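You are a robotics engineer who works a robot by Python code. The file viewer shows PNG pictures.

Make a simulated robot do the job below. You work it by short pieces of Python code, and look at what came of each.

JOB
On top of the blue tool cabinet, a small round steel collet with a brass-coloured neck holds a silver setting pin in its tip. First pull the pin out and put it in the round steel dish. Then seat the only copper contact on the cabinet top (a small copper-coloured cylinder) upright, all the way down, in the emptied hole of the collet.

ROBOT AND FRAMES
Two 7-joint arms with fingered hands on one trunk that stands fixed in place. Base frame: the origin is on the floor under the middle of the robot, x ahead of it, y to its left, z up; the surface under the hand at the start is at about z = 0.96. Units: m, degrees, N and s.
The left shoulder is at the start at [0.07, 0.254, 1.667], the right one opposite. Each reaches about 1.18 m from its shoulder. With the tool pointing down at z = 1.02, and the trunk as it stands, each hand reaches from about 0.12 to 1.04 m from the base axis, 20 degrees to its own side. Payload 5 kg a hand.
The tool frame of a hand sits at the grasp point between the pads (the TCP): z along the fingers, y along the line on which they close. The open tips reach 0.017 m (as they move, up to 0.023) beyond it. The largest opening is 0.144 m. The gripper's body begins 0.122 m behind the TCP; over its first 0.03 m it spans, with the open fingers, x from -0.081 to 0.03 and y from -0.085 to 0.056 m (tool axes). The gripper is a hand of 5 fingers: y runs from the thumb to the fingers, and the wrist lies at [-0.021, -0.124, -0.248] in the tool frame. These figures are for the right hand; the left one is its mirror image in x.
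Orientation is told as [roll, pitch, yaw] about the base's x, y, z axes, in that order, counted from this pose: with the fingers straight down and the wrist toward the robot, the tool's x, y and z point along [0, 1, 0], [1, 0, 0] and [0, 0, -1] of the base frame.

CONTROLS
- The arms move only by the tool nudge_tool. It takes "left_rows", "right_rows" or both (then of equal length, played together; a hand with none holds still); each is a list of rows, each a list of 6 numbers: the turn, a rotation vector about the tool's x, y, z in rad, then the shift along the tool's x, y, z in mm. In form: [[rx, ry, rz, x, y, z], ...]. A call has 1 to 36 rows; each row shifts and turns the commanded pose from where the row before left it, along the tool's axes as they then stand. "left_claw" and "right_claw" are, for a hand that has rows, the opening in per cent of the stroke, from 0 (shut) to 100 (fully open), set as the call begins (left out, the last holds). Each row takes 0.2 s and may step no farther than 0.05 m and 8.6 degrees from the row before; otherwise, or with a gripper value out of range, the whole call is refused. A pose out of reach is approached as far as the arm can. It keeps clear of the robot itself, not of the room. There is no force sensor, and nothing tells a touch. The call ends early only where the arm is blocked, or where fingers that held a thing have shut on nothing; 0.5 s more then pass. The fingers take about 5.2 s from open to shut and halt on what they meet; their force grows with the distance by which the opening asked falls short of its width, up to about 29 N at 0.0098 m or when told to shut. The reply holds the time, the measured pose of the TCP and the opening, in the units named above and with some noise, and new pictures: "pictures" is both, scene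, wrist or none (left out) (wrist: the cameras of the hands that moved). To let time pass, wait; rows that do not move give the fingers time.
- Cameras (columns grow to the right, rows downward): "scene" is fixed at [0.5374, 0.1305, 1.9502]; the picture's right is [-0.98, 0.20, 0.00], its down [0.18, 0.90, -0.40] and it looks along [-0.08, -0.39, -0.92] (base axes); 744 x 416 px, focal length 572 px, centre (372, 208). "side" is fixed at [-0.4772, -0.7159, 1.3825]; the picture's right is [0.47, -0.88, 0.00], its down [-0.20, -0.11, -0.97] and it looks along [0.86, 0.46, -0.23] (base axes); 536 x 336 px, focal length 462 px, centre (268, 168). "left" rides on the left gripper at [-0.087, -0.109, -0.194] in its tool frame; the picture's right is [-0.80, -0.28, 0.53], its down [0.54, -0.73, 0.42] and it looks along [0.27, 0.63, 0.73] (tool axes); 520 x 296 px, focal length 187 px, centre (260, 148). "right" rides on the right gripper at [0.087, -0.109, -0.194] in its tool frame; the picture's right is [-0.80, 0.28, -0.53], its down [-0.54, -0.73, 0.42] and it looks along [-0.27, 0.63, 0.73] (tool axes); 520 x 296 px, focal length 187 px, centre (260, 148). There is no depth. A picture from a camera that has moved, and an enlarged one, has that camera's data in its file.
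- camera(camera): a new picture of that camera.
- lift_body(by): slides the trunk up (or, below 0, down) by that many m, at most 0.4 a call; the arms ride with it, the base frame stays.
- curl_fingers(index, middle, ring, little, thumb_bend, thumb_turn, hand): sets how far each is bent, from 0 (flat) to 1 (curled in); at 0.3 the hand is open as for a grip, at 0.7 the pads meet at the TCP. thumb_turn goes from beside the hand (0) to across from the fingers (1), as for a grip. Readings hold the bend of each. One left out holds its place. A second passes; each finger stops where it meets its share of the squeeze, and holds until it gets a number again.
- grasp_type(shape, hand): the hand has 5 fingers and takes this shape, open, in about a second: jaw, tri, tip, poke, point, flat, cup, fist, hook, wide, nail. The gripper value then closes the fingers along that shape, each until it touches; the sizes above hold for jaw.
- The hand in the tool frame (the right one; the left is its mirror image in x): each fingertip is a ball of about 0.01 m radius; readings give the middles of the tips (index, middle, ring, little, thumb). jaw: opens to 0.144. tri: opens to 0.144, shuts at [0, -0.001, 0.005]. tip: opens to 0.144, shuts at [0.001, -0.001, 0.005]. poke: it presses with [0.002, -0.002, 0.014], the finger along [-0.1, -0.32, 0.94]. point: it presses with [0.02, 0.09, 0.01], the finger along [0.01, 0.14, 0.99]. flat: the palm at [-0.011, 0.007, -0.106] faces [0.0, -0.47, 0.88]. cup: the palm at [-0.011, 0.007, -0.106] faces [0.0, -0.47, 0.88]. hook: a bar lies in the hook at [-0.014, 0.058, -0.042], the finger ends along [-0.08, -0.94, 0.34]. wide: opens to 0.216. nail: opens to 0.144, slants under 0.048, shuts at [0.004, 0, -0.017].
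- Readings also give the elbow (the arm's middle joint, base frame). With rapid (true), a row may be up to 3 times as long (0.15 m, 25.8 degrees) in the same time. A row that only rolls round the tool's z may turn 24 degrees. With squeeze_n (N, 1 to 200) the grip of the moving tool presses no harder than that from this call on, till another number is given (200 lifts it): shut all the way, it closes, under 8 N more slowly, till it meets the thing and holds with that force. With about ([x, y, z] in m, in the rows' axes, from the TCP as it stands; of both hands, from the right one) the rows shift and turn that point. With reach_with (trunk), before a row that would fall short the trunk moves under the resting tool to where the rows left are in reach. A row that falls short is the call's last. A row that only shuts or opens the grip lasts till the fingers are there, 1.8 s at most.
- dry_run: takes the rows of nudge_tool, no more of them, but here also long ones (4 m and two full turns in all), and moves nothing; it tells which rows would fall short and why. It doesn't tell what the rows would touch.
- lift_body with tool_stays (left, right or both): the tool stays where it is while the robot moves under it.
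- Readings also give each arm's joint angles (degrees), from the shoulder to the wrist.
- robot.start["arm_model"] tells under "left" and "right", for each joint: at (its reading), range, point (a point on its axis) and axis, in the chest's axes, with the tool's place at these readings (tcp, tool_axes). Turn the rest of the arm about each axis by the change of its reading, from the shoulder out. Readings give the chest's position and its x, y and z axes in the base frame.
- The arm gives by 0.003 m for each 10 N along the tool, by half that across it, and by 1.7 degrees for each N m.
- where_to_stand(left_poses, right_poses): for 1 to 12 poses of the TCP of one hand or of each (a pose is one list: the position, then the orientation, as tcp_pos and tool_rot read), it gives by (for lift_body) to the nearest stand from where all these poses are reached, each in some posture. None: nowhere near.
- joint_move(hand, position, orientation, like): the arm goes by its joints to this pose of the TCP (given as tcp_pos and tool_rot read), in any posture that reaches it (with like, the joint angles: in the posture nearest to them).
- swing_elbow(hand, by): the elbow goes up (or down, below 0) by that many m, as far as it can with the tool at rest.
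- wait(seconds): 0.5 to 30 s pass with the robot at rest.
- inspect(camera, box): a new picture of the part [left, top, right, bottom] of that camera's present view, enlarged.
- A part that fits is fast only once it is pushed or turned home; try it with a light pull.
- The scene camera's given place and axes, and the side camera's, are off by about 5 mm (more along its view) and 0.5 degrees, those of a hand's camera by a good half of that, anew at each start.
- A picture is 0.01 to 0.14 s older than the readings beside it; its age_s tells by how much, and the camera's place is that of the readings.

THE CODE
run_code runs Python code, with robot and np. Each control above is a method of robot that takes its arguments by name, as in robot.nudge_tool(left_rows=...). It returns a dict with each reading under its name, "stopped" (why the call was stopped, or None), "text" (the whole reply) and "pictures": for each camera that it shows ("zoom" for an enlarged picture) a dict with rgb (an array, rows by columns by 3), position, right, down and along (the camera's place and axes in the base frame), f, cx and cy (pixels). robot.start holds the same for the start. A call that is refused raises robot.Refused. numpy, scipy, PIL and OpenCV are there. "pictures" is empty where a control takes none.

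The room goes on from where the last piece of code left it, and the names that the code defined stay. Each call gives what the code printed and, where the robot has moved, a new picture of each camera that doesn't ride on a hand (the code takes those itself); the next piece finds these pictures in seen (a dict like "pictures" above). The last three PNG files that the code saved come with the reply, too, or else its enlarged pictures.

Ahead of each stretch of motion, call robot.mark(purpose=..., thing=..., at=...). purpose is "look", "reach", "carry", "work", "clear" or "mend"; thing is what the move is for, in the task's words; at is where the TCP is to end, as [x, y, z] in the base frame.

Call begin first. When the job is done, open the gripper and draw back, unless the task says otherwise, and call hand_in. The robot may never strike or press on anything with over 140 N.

Request:
begin()

```text
The code runs in /workdir/runs/start0.
time: 0.0
left_tcp_pos: [0.8289, 0.0779, 1.2946]
left_tool_rot: [0.2, 0.0, 0.1]
left_gripper_width: 0.1434
left_shape: jaw
left_bend: [0.3, 0.3, 0.3, 0.3, 0.3, 0.97]
left_fingertips: [[-0.0085, 0.0808, 0.0048], [0.016, 0.0817, 0.0058], [0.0389, 0.0829, 0.0001], [0.0607, 0.0801, -0.027], [-0.0003, -0.0829, 0.0028]]
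left_joint angles: [40.7, 11.2, -31.8, 95.4, 11.4, -92.4, 32.3]
left_elbow: [0.3955, 0.328, 1.3362]
right_tcp_pos: [0.4611, -0.3876, 1.246]
right_tool_rot: [0.0, 0.1, 0.1]
right_gripper_width: 0.1436
right_shape: jaw
right_bend: [0.3, 0.3, 0.3, 0.3, 0.3, 0.97]
right_fingertips: [[0.0088, 0.0808, 0.0052], [-0.0151, 0.0818, 0.0062], [-0.0391, 0.0839, 0.0007], [-0.0607, 0.08, -0.026], [0.0002, -0.0829, 0.0033]]
right_joint angles: [-34.5, 67.7, 12.0, 144.0, 31.9, -65.6, 50.4]
right_elbow: [0.0018, -0.6884, 1.5086]
trunk travel left (down, up): [-0.764, 0.176]
chest position: [0.0071, -0.0037, 1.6653]
chest axes: [[1.0, 0.0004, -0.0043], [-0.0004, 1.0, 0.0019], [0.0043, -0.0019, 1.0]]
at 0 s; pictures: scene, side
```

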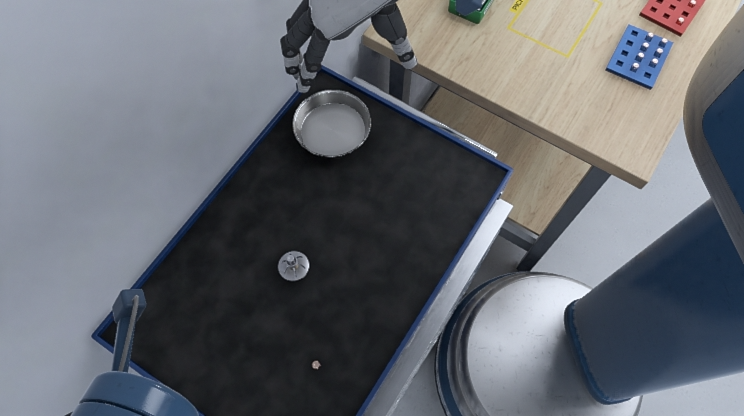

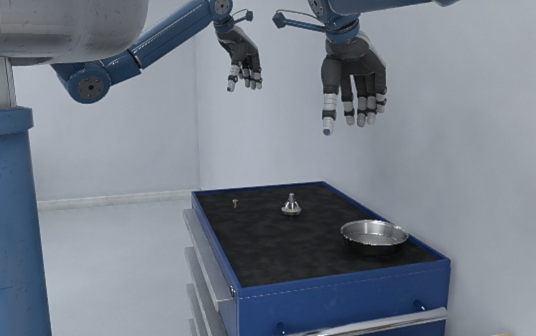

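```python
from PIL import Image
import json
print(robot.start.keys())
for k,v in robot.start['pictures'].items():
    print(k,{a:b for a,b in v.items() if a!='rgb'})
def save(p,name,s=1):
    im=Image.fromarray(np.asarray(p['rgb']).astype(np.uint8))
    if s!=1: im=im.resize((int(im.width*s),int(im.height*s)),Image.LANCZOS)
    im.save(name)
def meta(p): return {a:b for a,b in p.items() if a!='rgb'}
z1=robot.inspect(camera='scene',box=[262,241,326,289])['pictures']['zoom'];save(z1,'a.png');print(meta(z1),z1['rgb'].shape)
z2=robot.inspect(camera='scene',box=[284,340,348,388])['pictures']['zoom'];save(z2,'b.png');print(meta(z2))
z3=robot.inspect(camera='side',box=[222,175,312,230])['pictures']['zoom'];save(z3,'c.png');print(meta(z3),z3['rgb'].shape)
print(robot.start['arm_model'])
```

```text
dict_keys(['stopped', 'text', 'time', 'left_tcp_pos', 'left_tool_rot', 'left_gripper_width', 'left_shape', 'left_bend', 'left_fingertips', 'left_joint angles', 'left_elbow', 'right_tcp_pos', 'right_tool_rot', 'right_gripper_width', 'right_shape', 'right_bend', 'right_fingertips', 'right_joint angles', 'right_elbow', 'trunk travel left (down, up)', 'chest position', 'chest axes', 'pictures', 'arm_model'])
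scene {'position': array([0.5374, 0.1305, 1.9502]), 'right': array([-0.9799,  0.1995,  0.    ]), 'down': array([ 0.1831,  0.899 , -0.3978]), 'along': array([-0.0794, -0.3898, -0.9175]), 'f': 571.5, 'cx': 372.0, 'cy': 208.0, 'age_s': 0.057}
right {'position': array([ 0.3516, -0.3015,  1.4423]), 'right': array([ 0.286 , -0.7954,  0.5344]), 'down': array([-0.7249, -0.5443, -0.4221]), 'along': array([ 0.6266, -0.2667, -0.7322]), 'f': 186.8, 'cx': 260.0, 'cy': 148.0, 'age_s': 0.04}
left {'position': array([ 0.7196, -0.0096,  1.4886]), 'right': array([-0.2831, -0.7967, -0.5341]), 'down': array([-0.7284,  0.5408, -0.4207]), 'along': array([ 0.624 ,  0.2699, -0.7334]), 'f': 186.8, 'cx': 260.0, 'cy': 148.0, 'age_s': 0.04}
side {'position': array([-0.4772, -0.7159,  1.3825]), 'right': array([ 0.473 , -0.8811,  0.    ]), 'down': array([-0.1994, -0.1071, -0.974 ]), 'along': array([ 0.8582,  0.4607, -0.2264]), 'f': 461.6, 'cx': 268.0, 'cy': 168.0, 'age_s': 0.11}
{'position': array([0.5374, 0.1305, 1.9502]), 'right': array([-0.9799,  0.1995,  0.    ]), 'down': array([ 0.1831,  0.899 , -0.3978]), 'along': array([-0.0794, -0.3898, -0.9175]), 'f': 4952.8, 'cx': 1048.0, 'cy': -286.0, 'age_s': 0.057} (416, 744, 3)
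{'position': array([0.5374, 0.1305, 1.9502]), 'right': array([-0.9799,  0.1995,  0.    ]), 'down': array([ 0.1831,  0.899 , -0.3978]), 'along': array([-0.0794, -0.3898, -0.9175]), 'f': 4952.8, 'cx': 857.3, 'cy': -1144.0, 'age_s': 0.057}
{'position': array([-0.4772, -0.7159,  1.3825]), 'right': array([ 0.473 , -0.8811,  0.    ]), 'down': array([-0.1994, -0.1071, -0.974 ]), 'along': array([ 0.8582,  0.4607, -0.2264]), 'f': 2748.9, 'cx': 274.0, 'cy': -37.5, 'age_s': 0.11} (336, 536, 3)
{'left': {'at': [40.71, 11.22, -31.8, 95.39, 11.4, -92.43, 32.3], 'range': [[-66.0, 170.0], [-23.0, 147.0], [-147.0, 147.0], [2.0, 144.0], [-164.0, 164.0], [-115.0, 115.0], [-172.0, 172.0]], 'point': [[0.0629, 0.1748, 0.0004], [0.0629, 0.2568, 0.0002], [0.1532, 0.284, -0.1038], [0.3887, 0.3291, -0.3297], [0.5028, 0.2606, -0.2783], [0.6924, 0.1044, -0.1173], [0.7258, 0.1043, -0.1609]], 'axis': [[0.0, -1.0, 0.0019], [0.7552, 0.0012, 0.6555], [-0.643, -0.1932, 0.7411], [-0.2896, -0.8345, -0.4687], [-0.6455, 0.5319, -0.5482], [-0.4235, -0.8465, -0.3226], [-0.6077, 0.0014, 0.7942]], 'slides': [False, False, False, False, False, False, False], 'tcp': [0.8186, 0.0826, -0.3645], 'tool_axes': [[-0.001, 1.0, -0.0025], [1.0, 0.001, 0.0073], [0.0073, -0.0025, -1.0]]}, 'right': {'at': [-34.53, 67.7, 12.01, 144.04, 31.92, -65.6, 50.39], 'range': [[-66.0, 170.0], [-23.0, 147.0], [-147.0, 147.0], [2.0, 144.0], [-164.0, 164.0], [-115.0, 115.0], [-172.0, 172.0]], 'point': [[0.0629, -0.1686, 0.001], [0.0629, -0.2506, 0.0012], [0.0329, -0.3806, -0.0426], [-0.0049, -0.6866, -0.1585], [0.1151, -0.6109, -0.173], [0.324, -0.4045, -0.1665], [0.3575, -0.4047, -0.2102]], 'axis': [[0.0, -1.0, 0.0019], [-0.8263, 0.0011, 0.5633], [-0.2138, -0.9258, -0.3119], [0.3378, -0.3696, 0.8656], [0.7113, 0.7025, 0.0223], [0.6126, -0.6353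, 0.4703], [0.6076, -0.002, -0.7942]], 'slides': [False, False, False, False, False, False, False], 'tcp': [0.4501, -0.3839, -0.4139], 'tool_axes': [[-0.0012, 1.0, -0.0034], [1.0, 0.0012, 0.0073], [0.0073, -0.0034, -1.0]]}}
at 0 s; pictures: a.png, b.png, c.png
```

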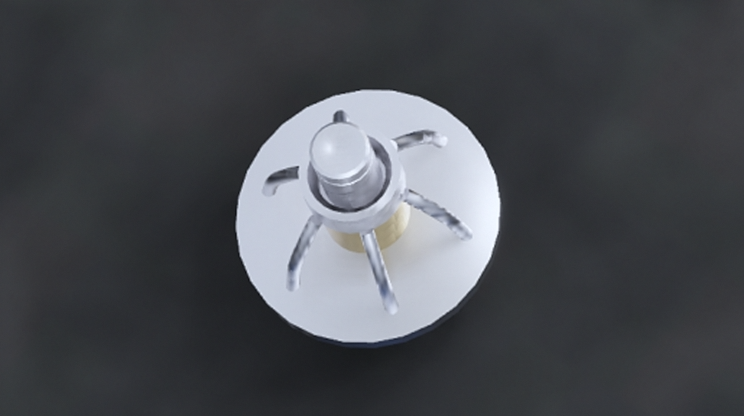

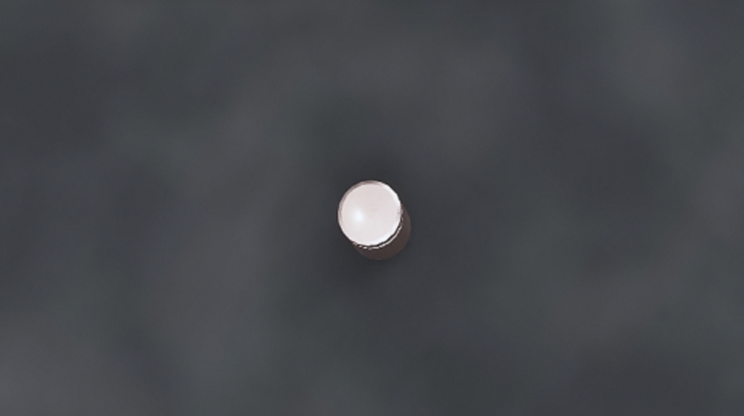

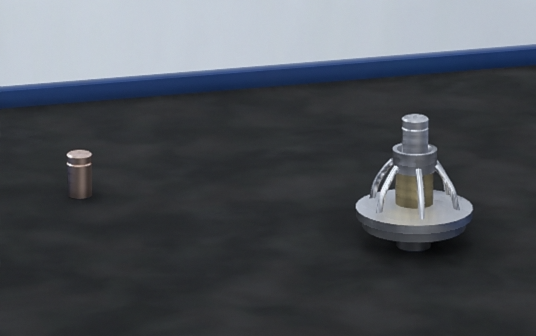

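```python
z4=robot.inspect(camera='side',box=[268,188,316,220])['pictures']['zoom'];save(z4,'a.png',2);print(meta(z4),z4['rgb'].shape)
z5=robot.inspect(camera='side',box=[212,188,260,220])['pictures']['zoom'];save(z5,'b.png',2);print(meta(z5),z5['rgb'].shape)
a=robot.start['pictures']
im=np.vstack([a['left']['rgb'],a['right']['rgb']]);save({'rgb':im},'c.png',2)
```

```text
{'position': array([-0.4772, -0.7159,  1.3825]), 'right': array([ 0.473 , -0.8811,  0.    ]), 'down': array([-0.1994, -0.1071, -0.974 ]), 'along': array([ 0.8582,  0.4607, -0.2264]), 'f': 4846.6, 'cx': 16.0, 'cy': -210.0, 'age_s': 0.11} (336, 536, 3)
{'position': array([-0.4772, -0.7159,  1.3825]), 'right': array([ 0.473 , -0.8811,  0.    ]), 'down': array([-0.1994, -0.1071, -0.974 ]), 'along': array([ 0.8582,  0.4607, -0.2264]), 'f': 4846.6, 'cx': 604.0, 'cy': -210.0, 'age_s': 0.11} (336, 536, 3)
at 0 s; pictures: a.png, b.png, c.png
```

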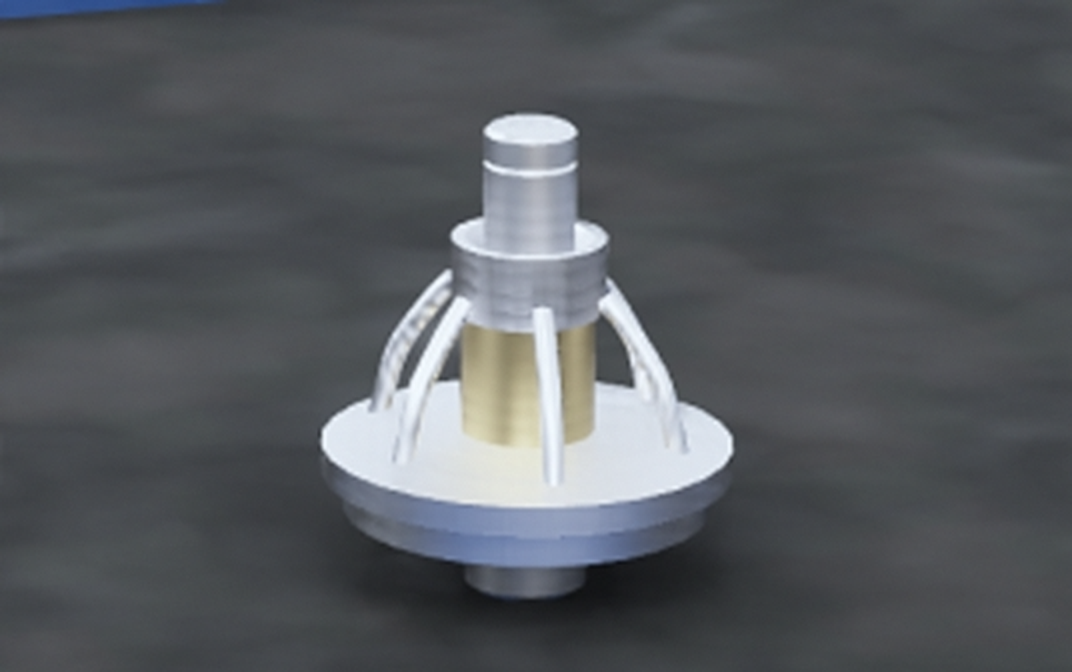

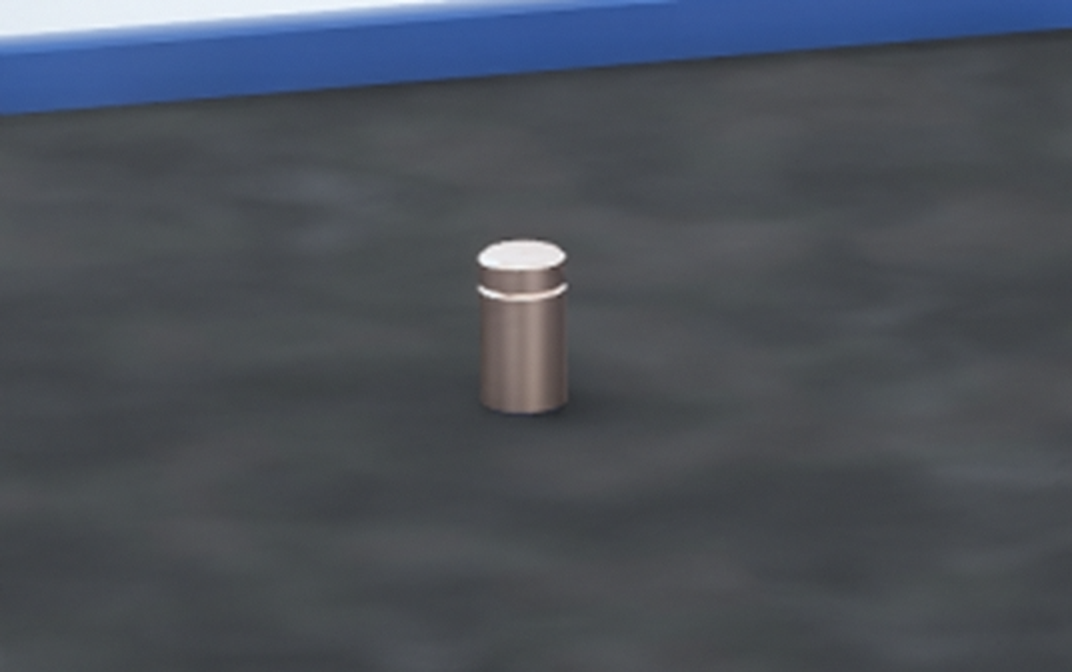

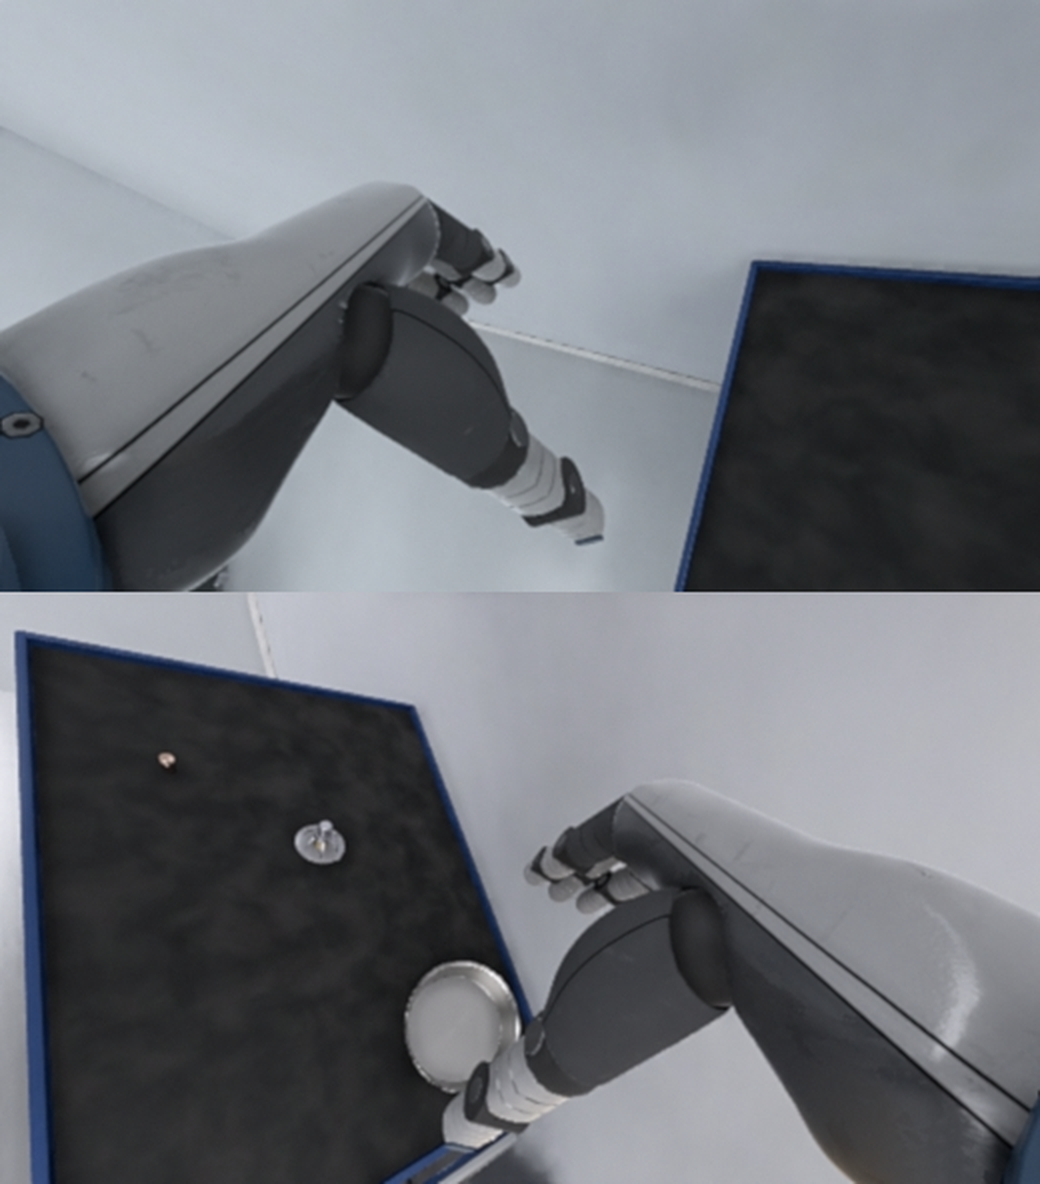

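```python
def ray(p,u,v):
    d=p['along']+p['right']*(u-p['cx'])/p['f']+p['down']*(v-p['cy'])/p['f']
    return np.array(p['position']),d/np.linalg.norm(d)
def tri(*rs):
    A=np.zeros((3,3));b=np.zeros(3)
    for o,d in rs:
        M=np.eye(3)-np.outer(d,d);A+=M;b+=M@o
    x=np.linalg.solve(A,b)
    return x,[np.linalg.norm(np.cross(x-o,d)) for o,d in rs]
def proj(p,x):
    r=np.array(x)-p['position'];z=r@p['along']
    return np.array([p['cx']+p['f']*(r@p['right'])/z,p['cy']+p['f']*(r@p['down'])/z])
def onz(p,u,v,z):
    o,d=ray(p,u,v);return o+d*(z-o[2])/d[2]
np.set_printoptions(precision=4,suppress=True)
print('pin top',tri(ray(z1,339,150),ray(z4,531/2,129/2)))
print('ring top',tri(ray(z1,349,176),ray(z4,529/2,237/2)))
print('disc top',tri(ray(z1,367.5,216),ray(z4,527/2,442/2)))
print('contact top',tri(ray(z2,370,213),ray(z5,521/2,255/2)))
print('contact bot',tri(ray(z2,379,229),ray(z5,524/2,400/2)))
r1=robot.inspect(camera='right',box=[135,106,187,146])['pictures']['zoom'];save(r1,'a.png',2);print(meta(r1))
r2=robot.inspect(camera='right',box=[58,65,110,105])['pictures']['zoom'];save(r2,'b.png',2);print(meta(r2))
z6=robot.inspect(camera='side',box=[330,205,420,265])['pictures']['zoom'];save(z6,'c.png',2);print(meta(z6))
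```

```text
pin top (array([ 0.6134, -0.2005,  1.0286]), [np.float64(0.002984777878744383), np.float64(0.0029847778787444454)])
ring top (array([ 0.6136, -0.2001,  1.0139]), [np.float64(0.0031708559172953527), np.float64(0.0031708559172954043)])
disc top (array([ 0.6132, -0.2005,  0.9862]), [np.float64(0.0030357764364623446), np.float64(0.0030357764364625844)])
contact top (array([ 0.6023, -0.0251,  0.9894]), [np.float64(0.003554727468879665), np.float64(0.003554727468879512)])
contact bot (array([ 0.6025, -0.0251,  0.9685]), [np.float64(0.003549403718192817), np.float64(0.0035494037181926473)])
{'position': array([ 0.3516, -0.3015,  1.4423]), 'right': array([ 0.286 , -0.7954,  0.5344]), 'down': array([-0.7249, -0.5443, -0.4221]), 'along': array([ 0.6266, -0.2667, -0.7322]), 'f': 1382.1, 'cx': 992.6, 'cy': 310.8, 'age_s': 0.04}
{'position': array([ 0.3516, -0.3015,  1.4423]), 'right': array([ 0.286 , -0.7954,  0.5344]), 'down': array([-0.7249, -0.5443, -0.4221]), 'along': array([ 0.6266, -0.2667, -0.7322]), 'f': 1382.1, 'cx': 1562.4, 'cy': 614.2, 'age_s': 0.04}
{'position': array([-0.4772, -0.7159,  1.3825]), 'right': array([ 0.473 , -0.8811,  0.    ]), 'down': array([-0.1994, -0.1071, -0.974 ]), 'along': array([ 0.8582,  0.4607, -0.2264]), 'f': 2584.8, 'cx': -331.2, 'cy': -207.2, 'age_s': 0.11}
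at 0 s; pictures: a.png, b.png, c.png
```

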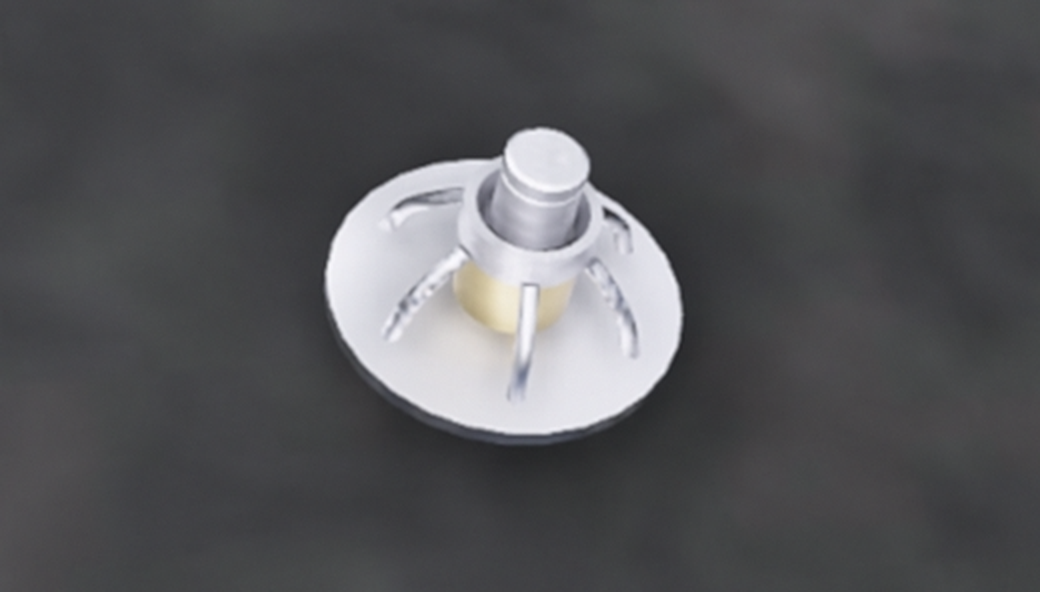

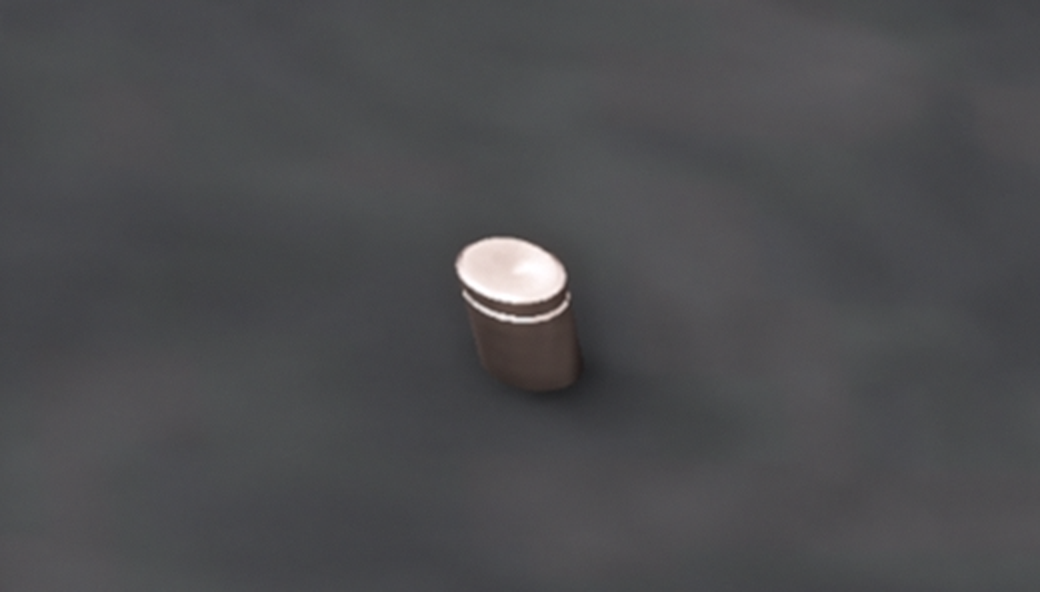

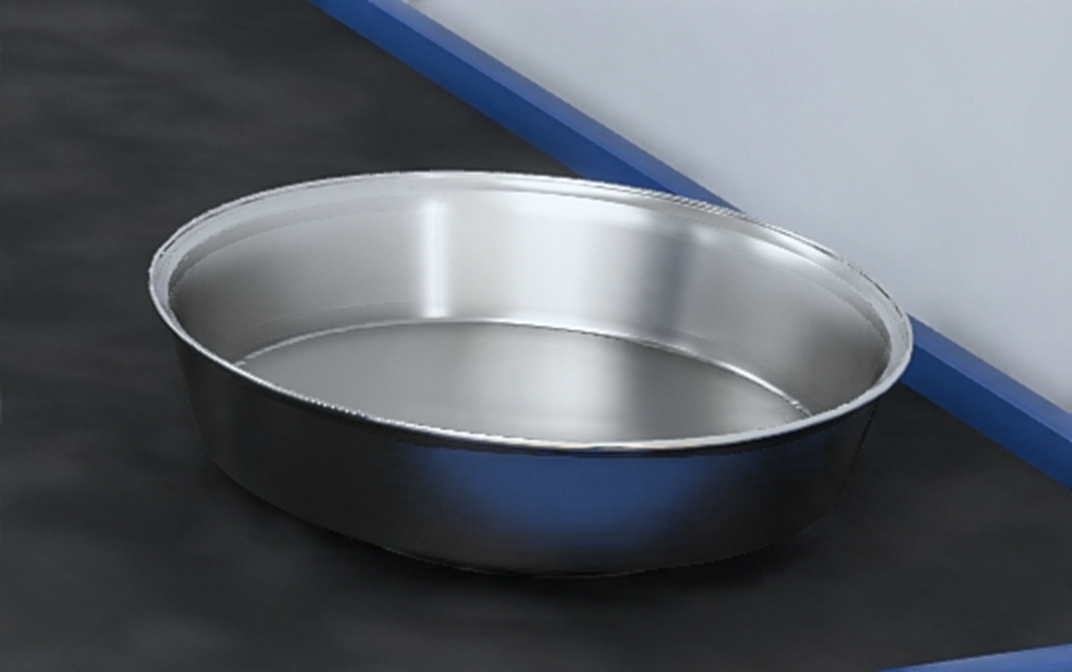

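```python
print('pin top',tri(ray(z1,339,150),ray(r1,546/2,160/2)),tri(ray(z4,531/2,129/2),ray(r1,546/2,160/2)))
print('contact top',tri(ray(z2,370,213),ray(r2,511/2,270/2)),tri(ray(z5,521/2,255/2),ray(r2,511/2,270/2)))
h1=robot.inspect(camera='side',box=[310,88,398,142])['pictures']['zoom'];save(h1,'a.png',2)
h2=robot.inspect(camera='scene',box=[270,10,430,100])['pictures']['zoom'];save(h2,'b.png',1.5)
h3=robot.inspect(camera='side',box=[205,50,285,100])['pictures']['zoom'];save(h3,'c.png',2)
```

```text
pin top (array([ 0.6122, -0.197 ,  1.0321]), [np.float64(0.0007880141749457296), np.float64(0.0007880141749457483)]) (array([ 0.6165, -0.1991,  1.0285]), [np.float64(0.002791466047785316), np.float64(0.002791466047785465)])
contact top (array([ 0.6012, -0.0225,  0.9917]), [np.float64(0.0013231173239190651), np.float64(0.0013231173239192148)]) (array([ 0.6039, -0.0252,  0.9905]), [np.float64(0.002734125911051453), np.float64(0.002734125911051434)])
at 0 s; pictures: a.png, b.png, c.png
```

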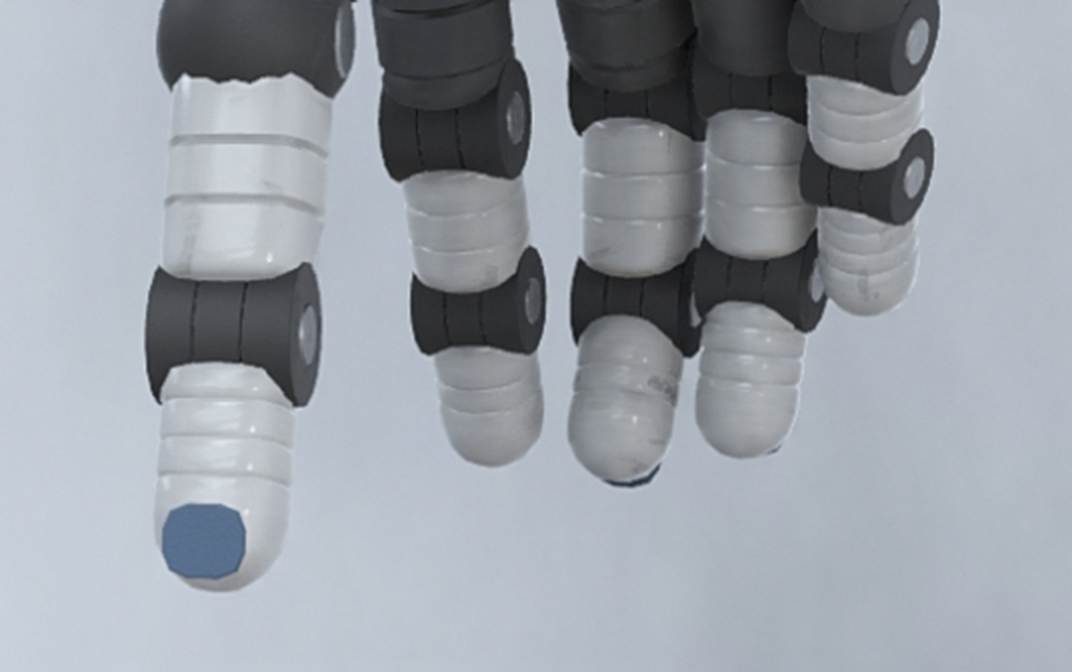

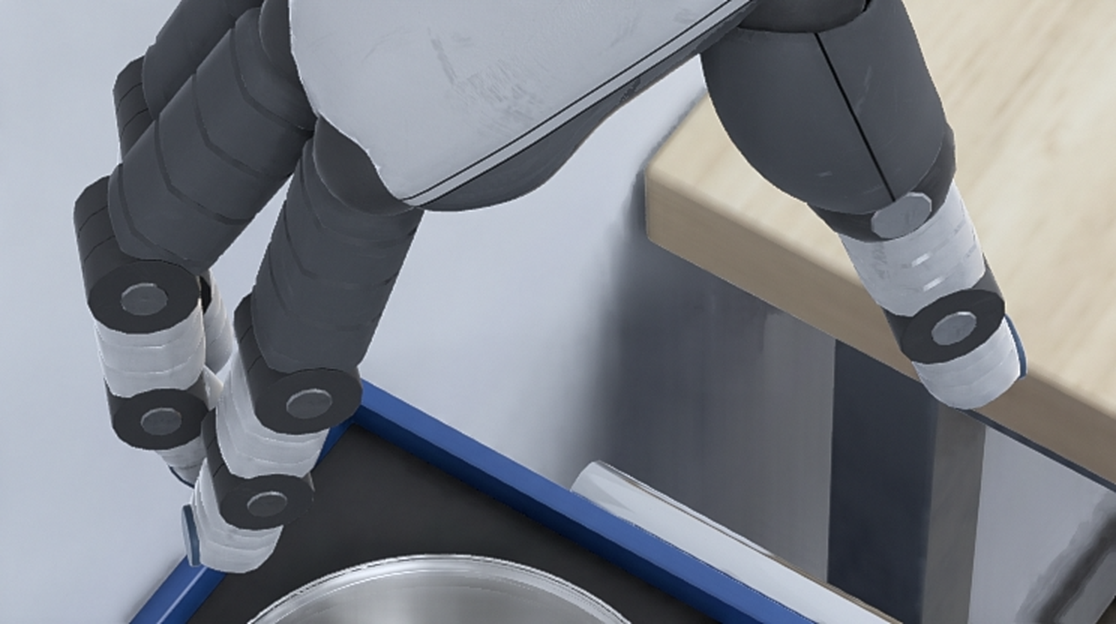

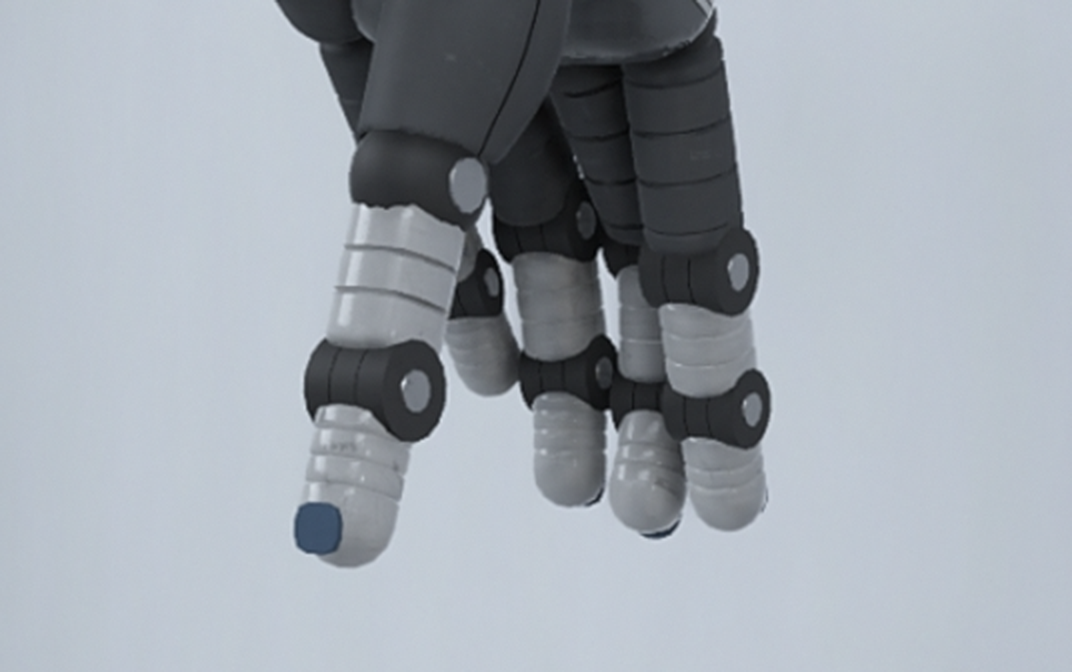

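```python
h4=robot.inspect(camera='right',box=[250,112,330,168])['pictures']['zoom'];save(h4,'a.png',2)
h5=robot.inspect(camera='right',box=[200,230,280,286])['pictures']['zoom'];save(h5,'b.png',2)
z7=robot.inspect(camera='scene',box=[272,84,392,164])['pictures']['zoom'];save(z7,'c.png',1.5)
```

```text
at 0 s; pictures: a.png, b.png, c.png
```

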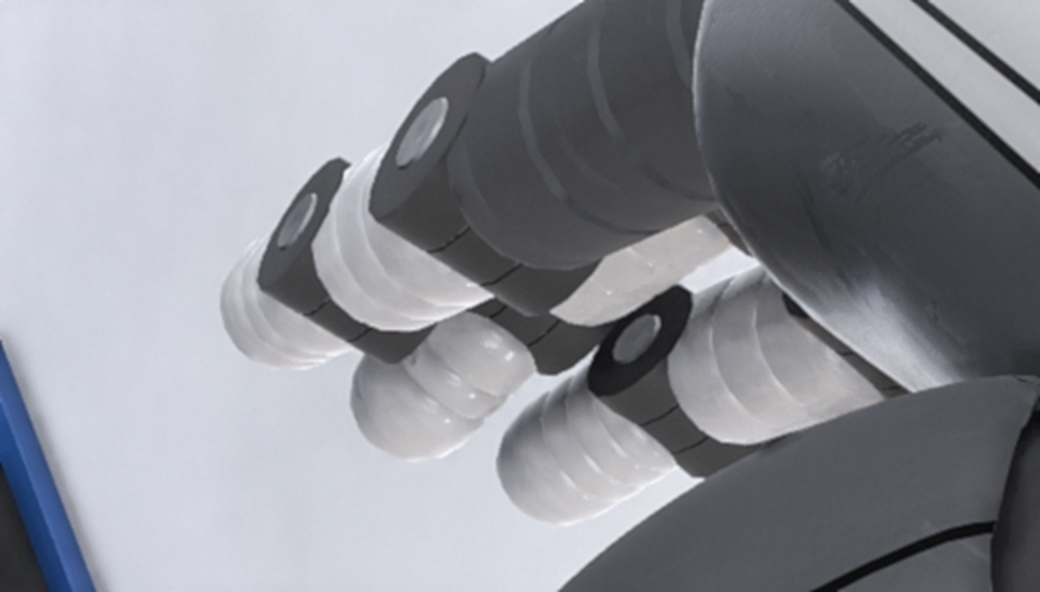

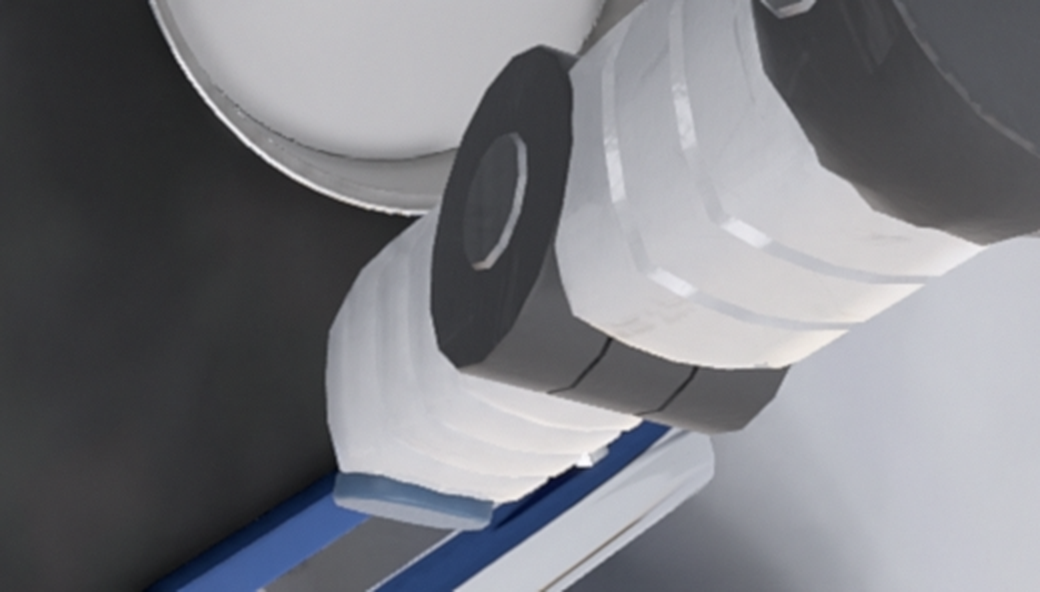

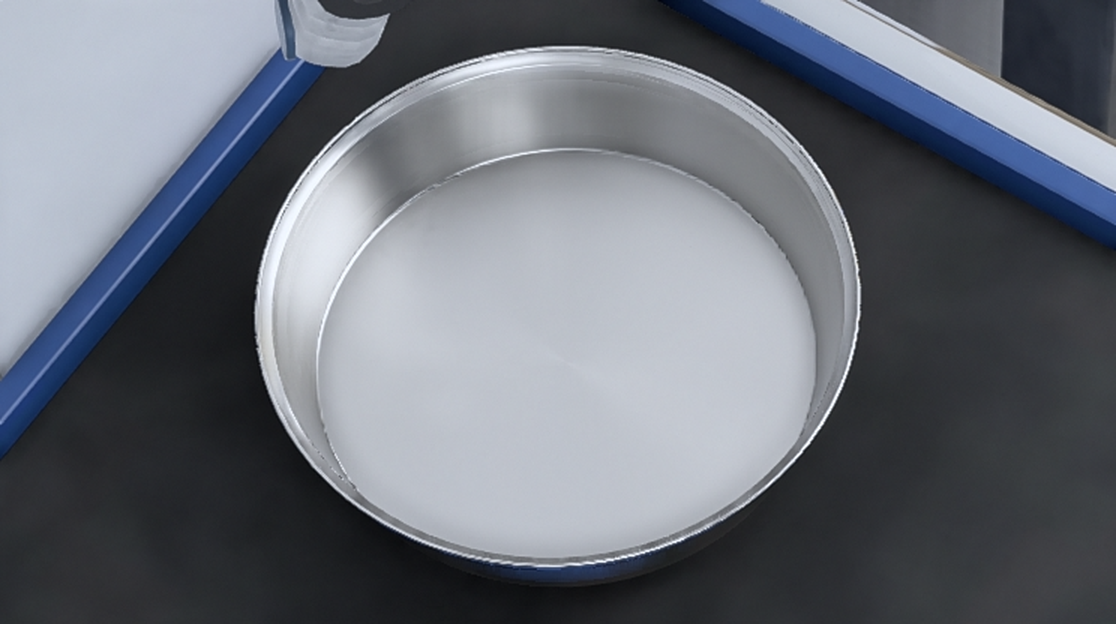

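```python
from scipy.spatial.transform import Rotation as Ro
from scipy.optimize import least_squares
R0=np.array([[0,1,0],[1,0,0],[0,0,-1.]])
def Rof(rpy): return Ro.from_euler('xyz',rpy,degrees=True).as_matrix()@R0
def pose(r,h='right'): return np.array(r[h+'_tcp_pos']),Rof(r[h+'_tool_rot'])
def tips(r,h='right'):
    p,R=pose(r,h);return p+np.array(r[h+'_fingertips'])@R.T
S=robot.start
tr=tips(S);tl=tips(S,'left')
# obs: (cam, picture, u, v, point name or known xyz, sigma m)
obs=[('scene',z1,339,150,'pin',2e-4),('side',z4,531/2,129/2,'pin',2e-4),('right',r1,546/2,160/2,'pin',7e-4),
('scene',z1,349,176,'ring',3e-4),('side',z4,529/2,237/2,'ring',3e-4),
('scene',z1,367.5,216,'disc',2e-4),('side',z4,527/2,442/2,'disc',3e-4),('right',r1,504/2,297/2,'disc',8e-4),
('scene',z2,370,213,'con',2e-4),('side',z5,521/2,255/2,'con',2e-4),('right',r2,511/2,270/2,'con',7e-4),
('scene',z2,379,229,'conb',3e-4),('side',z5,524/2,400/2,'conb',3e-4),
('scene',z7,557.5/1.5,306/1.5,'dish',2e-3),('side',z6,531/2,311/2,'dish',2e-3),
('side',h1,222/2,524/2,tr[4],1e-3),('side',h1,491/2,413/2,tr[0],1e-3),('side',h1,621/2,430/2,tr[1],1e-3),('side',h1,747/2,408/2,tr[2],1e-3),('side',h1,866/2,267/2,tr[3],1e-3),
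('side',h3,348/2,521/2,tl[4],1e-3),('side',h3,727/2,492/2,tl[0],1e-3),('side',h3,647/2,494/2,tl[1],1e-3),('side',h3,569/2,470/2,tl[2],1e-3),
('scene',h2,233/1.5,529/1.5,tr[0],1.2e-3),('scene',h2,965/1.5,357/1.5,tr[4],1.2e-3),
('right',h4,290/2,300/2,tr[0],8e-4),('right',h4,417/2,395/2,tr[1],8e-4),('right',h4,562/2,460/2,tr[2],8e-4),('right',h5,455/2,362/2,tr[4],1.5e-3)]
CAMS=['scene','side','right']
def corr(p,e):
    M=np.array([p['right'],p['down'],p['along']]).T
    M2=M@Ro.from_rotvec(e[3:]).as_matrix()
    q=dict(p);q['position']=np.array(p['position'])+M@e[:3];q['right'],q['down'],q['along']=M2.T
    return q
def ba(obs,verbose=True):
    names=sorted({o[4] for o in obs if isinstance(o[4],str)})
    x0=np.zeros(18+3*len(names))
    for i,n in enumerate(names):
        x0[18+3*i:21+3*i]=tri(*[ray(o[1],o[2],o[3]) for o in obs if isinstance(o[4],str) and o[4]==n])[0]
    sig=np.array([.004,.004,.008,.007,.007,.007]*2+[.0025,.0025,.004,.004,.004,.004])
    def res(x,raw=False):
        out=[]
        for c,p,u,v,n,s in obs:
            k=CAMS.index(c);q=corr(p,x[6*k:6*k+6])
            X=x[18+3*names.index(n):21+3*names.index(n)] if isinstance(n,str) else n
            z=(X-q['position'])@q['along']
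            out+=list((proj(q,X)-[u,v])*z/q['f']/(1e-3 if raw else s))
        return np.array(out) if raw else np.r_[out,x[:18]/sig]
    s=least_squares(res,x0,x_scale=1e-3)
    C=np.linalg.inv(s.jac.T@s.jac);sd=np.sqrt(np.diag(C))
    E={c:s.x[6*k:6*k+6] for k,c in enumerate(CAMS)}
    P={n:s.x[18+3*i:21+3*i] for i,n in enumerate(names)}
    if verbose:
        print(E)
        for i,n in enumerate(names): print(n,P[n],sd[18+3*i:21+3*i])
        print(np.round(res(s.x,True).reshape(-1,2),1).tolist())
    return E,P
E,P=ba(obs)
q=corr(z7,E['scene']);print('floor',onz(q,566/1.5,358/1.5,P['conb'][2]+.003), 'rim d',np.linalg.norm(onz(q,255/1.5,310/1.5,P['dish'][2])-onz(q,860/1.5,300/1.5,P['dish'][2])))
```

```text
{'scene': array([-0.0014,  0.0018,  0.0009, -0.0056, -0.0032,  0.0041]), 'side': array([-0.0009,  0.0008, -0.0002, -0.0038, -0.0041,  0.0041]), 'right': array([-0.004 , -0.    ,  0.0052,  0.0005, -0.0006,  0.0011])}
con [ 0.6073 -0.0179  0.982 ] [0.0018 0.0015 0.0013]
conb [ 0.6075 -0.0178  0.9609] [0.0018 0.0015 0.0014]
disc [ 0.6182 -0.1941  0.9787] [0.0015 0.001  0.0012]
dish [ 0.5011 -0.4579  0.9972] [0.0022 0.0017 0.0023]
pin [ 0.6182 -0.1943  1.0215] [0.0014 0.0009 0.001 ]
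ring [ 0.6184 -0.1939  1.0066] [0.0014 0.001  0.0011]
[[-0.0, 0.0], [-0.0, -0.0], [0.2, 0.2], [-0.1, -0.1], [-0.1, 0.0], [0.0, 0.0], [0.0, -0.0], [0.7, 0.0], [-0.0, -0.0], [0.0, 0.0], [-0.3, -0.2], [0.0, 0.0], [0.0, -0.0], [-0.1, -0.2], [-0.2, 0.1], [0.1, 0.1], [0.5, 0.5], [-0.5, -0.4], [0.4, -0.6], [0.2, 0.1], [0.5, 0.0], [-0.1, 0.2], [-0.5, -0.0], [0.4, -0.3], [-0.5, -0.2], [0.6, 0.5], [-0.3, 0.9], [-0.5, -0.1], [0.2, -0.7], [-1.1, -0.4]]
floor [ 0.5002 -0.4626  0.9639] rim d 0.14996513282543944
at 0 s; pictures: none, as the robot has not moved
```

```python
cmd={'p':np.array(S['right_tcp_pos']),'R':Rof([0,0,0])}
def bez(pts,t):
    pts=[np.array(p,float) for p in pts]
    while len(pts)>1: pts=[a*(1-t)+b*t for a,b in zip(pts[:-1],pts[1:])]
    return pts[0]
def ease(n):
    t=np.arange(1,n+1)/n;return t*t*(3-2*t)
def path(ctrl,n):
    T=np.linspace(0,1,400);c=np.array([bez([cmd['p']]+list(ctrl),t) for t in T])
    L=np.r_[0,np.cumsum(np.linalg.norm(np.diff(c,axis=0),axis=1))]
    return [np.array([np.interp(s*L[-1],L,c[:,k]) for k in range(3)]) for s in ease(n)]
def mkrows(ps,R1=None):
    p,R=cmd['p'].copy(),cmd['R'].copy();rows=[];Ra=R.copy()
    rv=np.zeros(3) if R1 is None else Ro.from_matrix(Ra.T@R1).as_rotvec()
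    for q,s in zip(ps,ease(len(ps))):
        Rn=Ra@Ro.from_rotvec(rv*s).as_matrix()
        rows.append([float(a) for a in np.r_[Ro.from_matrix(R.T@Rn).as_rotvec(),R.T@(q-p)*1000]]);p,R=q,Rn
    return rows,p,R
def show(r):
    print({k:r[k] for k in ['time','stopped','right_tcp_pos','right_tool_rot','right_gripper_width','right_bend','right_fingertips','right_joint angles']})
def go(ps,R1=None,**kw):
    global last
    rows,p,R=mkrows(ps,R1)
    last=robot.nudge_tool(right_rows=rows,**kw);cmd['p'],cmd['R']=p,R
    show(last);print('cmd',p);return last
H=np.array([0.6185,-0.1948,1.052])
ps=path([[0.60,-0.215,1.17],H],17)
print(robot.dry_run(right_rows=mkrows(ps)[0])['text'])
robot.mark(purpose='reach',thing='silver setting pin',at=[0.6185,-0.1948,1.022])
show(robot.grasp_type(shape='tip',hand='right'))
r=go(ps,right_claw=24)
print(r['text'])
```

```text
every row is in reach
right fingertips at the last pose, as now bent (base frame): [[0.697, -0.186, 1.049], [0.698, -0.211, 1.048], [0.699, -0.234, 1.054], [0.696, -0.256, 1.08], [0.533, -0.195, 1.051]]
{'time': 0.9, 'stopped': None, 'right_tcp_pos': [0.4606, -0.3889, 1.2473], 'right_tool_rot': [0.1, 0.1, 0.0], 'right_gripper_width': 0.1402, 'right_bend': [0.32, 0.9, 0.94, 0.92, 0.31, 0.97], 'right_fingertips': [[0.0013, 0.0761, 0.0052], [-0.0125, -0.0053, -0.0604], [-0.0355, -0.0095, -0.0746], [-0.052, -0.0132, -0.0797], [0.0002, -0.0829, 0.0033]], 'right_joint angles': [-34.8, 67.6, 12.3, 144.1, 32.0, -65.6, 50.3]}
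{'time': 5.5, 'stopped': None, 'right_tcp_pos': [0.6177, -0.1955, 1.0546], 'right_tool_rot': [0.1, 0.1, 0.1], 'right_gripper_width': 0.0343, 'right_bend': [0.6, 0.93, 0.95, 0.96, 0.61, 1.0], 'right_fingertips': [[0.003, 0.0268, 0.0056], [-0.0159, -0.0049, -0.0659], [-0.0348, -0.0101, -0.078], [-0.0522, -0.0122, -0.0879], [0.0003, -0.0279, 0.0046]], 'right_joint angles': [8.5, 33.7, -36.4, 113.6, 6.6, -70.9, 45.4]}
cmd [ 0.6185 -0.1948  1.052 ]
time: 5.5
left_tcp_pos: [0.8304, 0.077, 1.2946]
left_tool_rot: [0.2, 0.0, 0.1]
left_gripper_width: 0.1434
left_shape: jaw
left_bend: [0.3, 0.3, 0.3, 0.3, 0.3, 0.97]
left_fingertips: [[-0.0085, 0.0808, 0.0048], [0.016, 0.0817, 0.0058], [0.0389, 0.0829, 0.0001], [0.0607, 0.0801, -0.027], [-0.0003, -0.0829, 0.0028]]
left_joint angles: [40.7, 11.2, -31.9, 95.6, 11.3, -92.7, 32.4]
left_elbow: [0.3938, 0.3281, 1.3358]
right_tcp_pos: [0.6177, -0.1955, 1.0546]
right_tool_rot: [0.1, 0.1, 0.1]
right_gripper_width: 0.0343
right_shape: tip
right_bend: [0.6, 0.93, 0.95, 0.96, 0.61, 1.0]
right_fingertips: [[0.003, 0.0268, 0.0056], [-0.0159, -0.0049, -0.0659], [-0.0348, -0.0101, -0.078], [-0.0522, -0.0122, -0.0879], [0.0003, -0.0279, 0.0046]]
right_joint angles: [8.5, 33.7, -36.4, 113.6, 6.6, -70.9, 45.4]
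right_elbow: [0.156, -0.4965, 1.2736]
right joints allow a turn about the tool's z of: [90.0, -230.0]
trunk travel left (down, up): [-0.764, 0.176]
chest position: [0.0093, -0.001, 1.6658]
chest axes: [[1.0, 0.0, -0.005], [0.0, 1.0, 0.0008], [0.005, -0.0008, 1.0]]
at 6 s; pictures: scene, side
```

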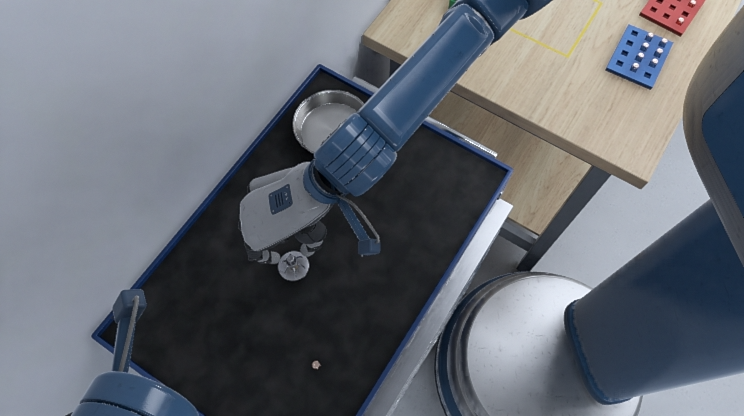

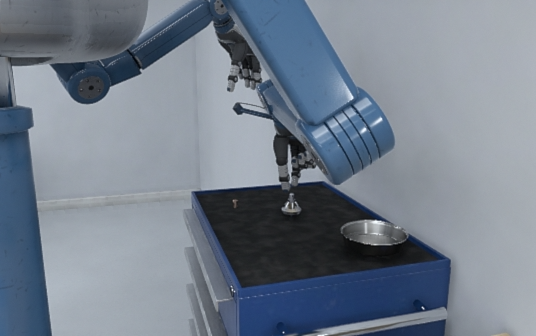

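```python
def zoom(c,box,name=None,s=2):
    r=robot.inspect(camera=c,box=box);p=r['pictures']['zoom']
    if name: save(p,name,s)
    return p
rr=robot.inspect(camera='side',box=[260,170,324,210]);print(rr.keys())
a1=zoom('side',[260,170,324,210],'a.png')
a2=zoom('scene',[240,226,340,282],'b.png',1.5)
a3=zoom('right',[200,155,310,217],'c.png')
print(meta(a3))
t1=tips(last);print(t1)
for c,p,s in [('side',a1,2),('scene',a2,1.5),('right',a3,2)]:
    q=corr(p,E[c]);print(c,proj(q,t1[0])*s,proj(q,t1[4])*s,proj(q,P['pin'])*s)
for i in range(4):
    rr=robot.camera(camera='right');print(rr.get('right_tcp_pos'),rr['pictures']['right']['position'])
```

```text
dict_keys(['stopped', 'text', '8.37 times; it has an f, cx and cy of its own', 'pictures'])
{'position': array([ 0.5079, -0.1089,  1.2465]), 'right': array([ 0.2868, -0.7958,  0.5334]), 'down': array([-0.7253, -0.5441, -0.4219]), 'along': array([ 0.6259, -0.2658, -0.7332]), 'f': 882.9, 'cx': 283.6, 'cy': -31.6, 'age_s': 0.037}
[[ 0.6445 -0.1924  1.049 ]
 [ 0.6129 -0.2115  1.1205]
 [ 0.6078 -0.2305  1.1326]
 [ 0.6057 -0.2479  1.1424]
 [ 0.5898 -0.1952  1.05  ]]
side [591.1181 204.5292] [461.0912 279.2856] [531.9072 405.4106]
scene [361.5714 348.7265] [722.2668 257.6514] [560.0705 360.1005]
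right [598.8817 150.0976] [497.4639 522.03  ] [453.6312 368.841 ]
None [ 0.5079 -0.1089  1.2465]
None [ 0.5079 -0.1089  1.2465]
None [ 0.5079 -0.1089  1.2465]
None [ 0.5079 -0.1089  1.2465]
at 6 s; pictures: a.png, b.png, c.png
```

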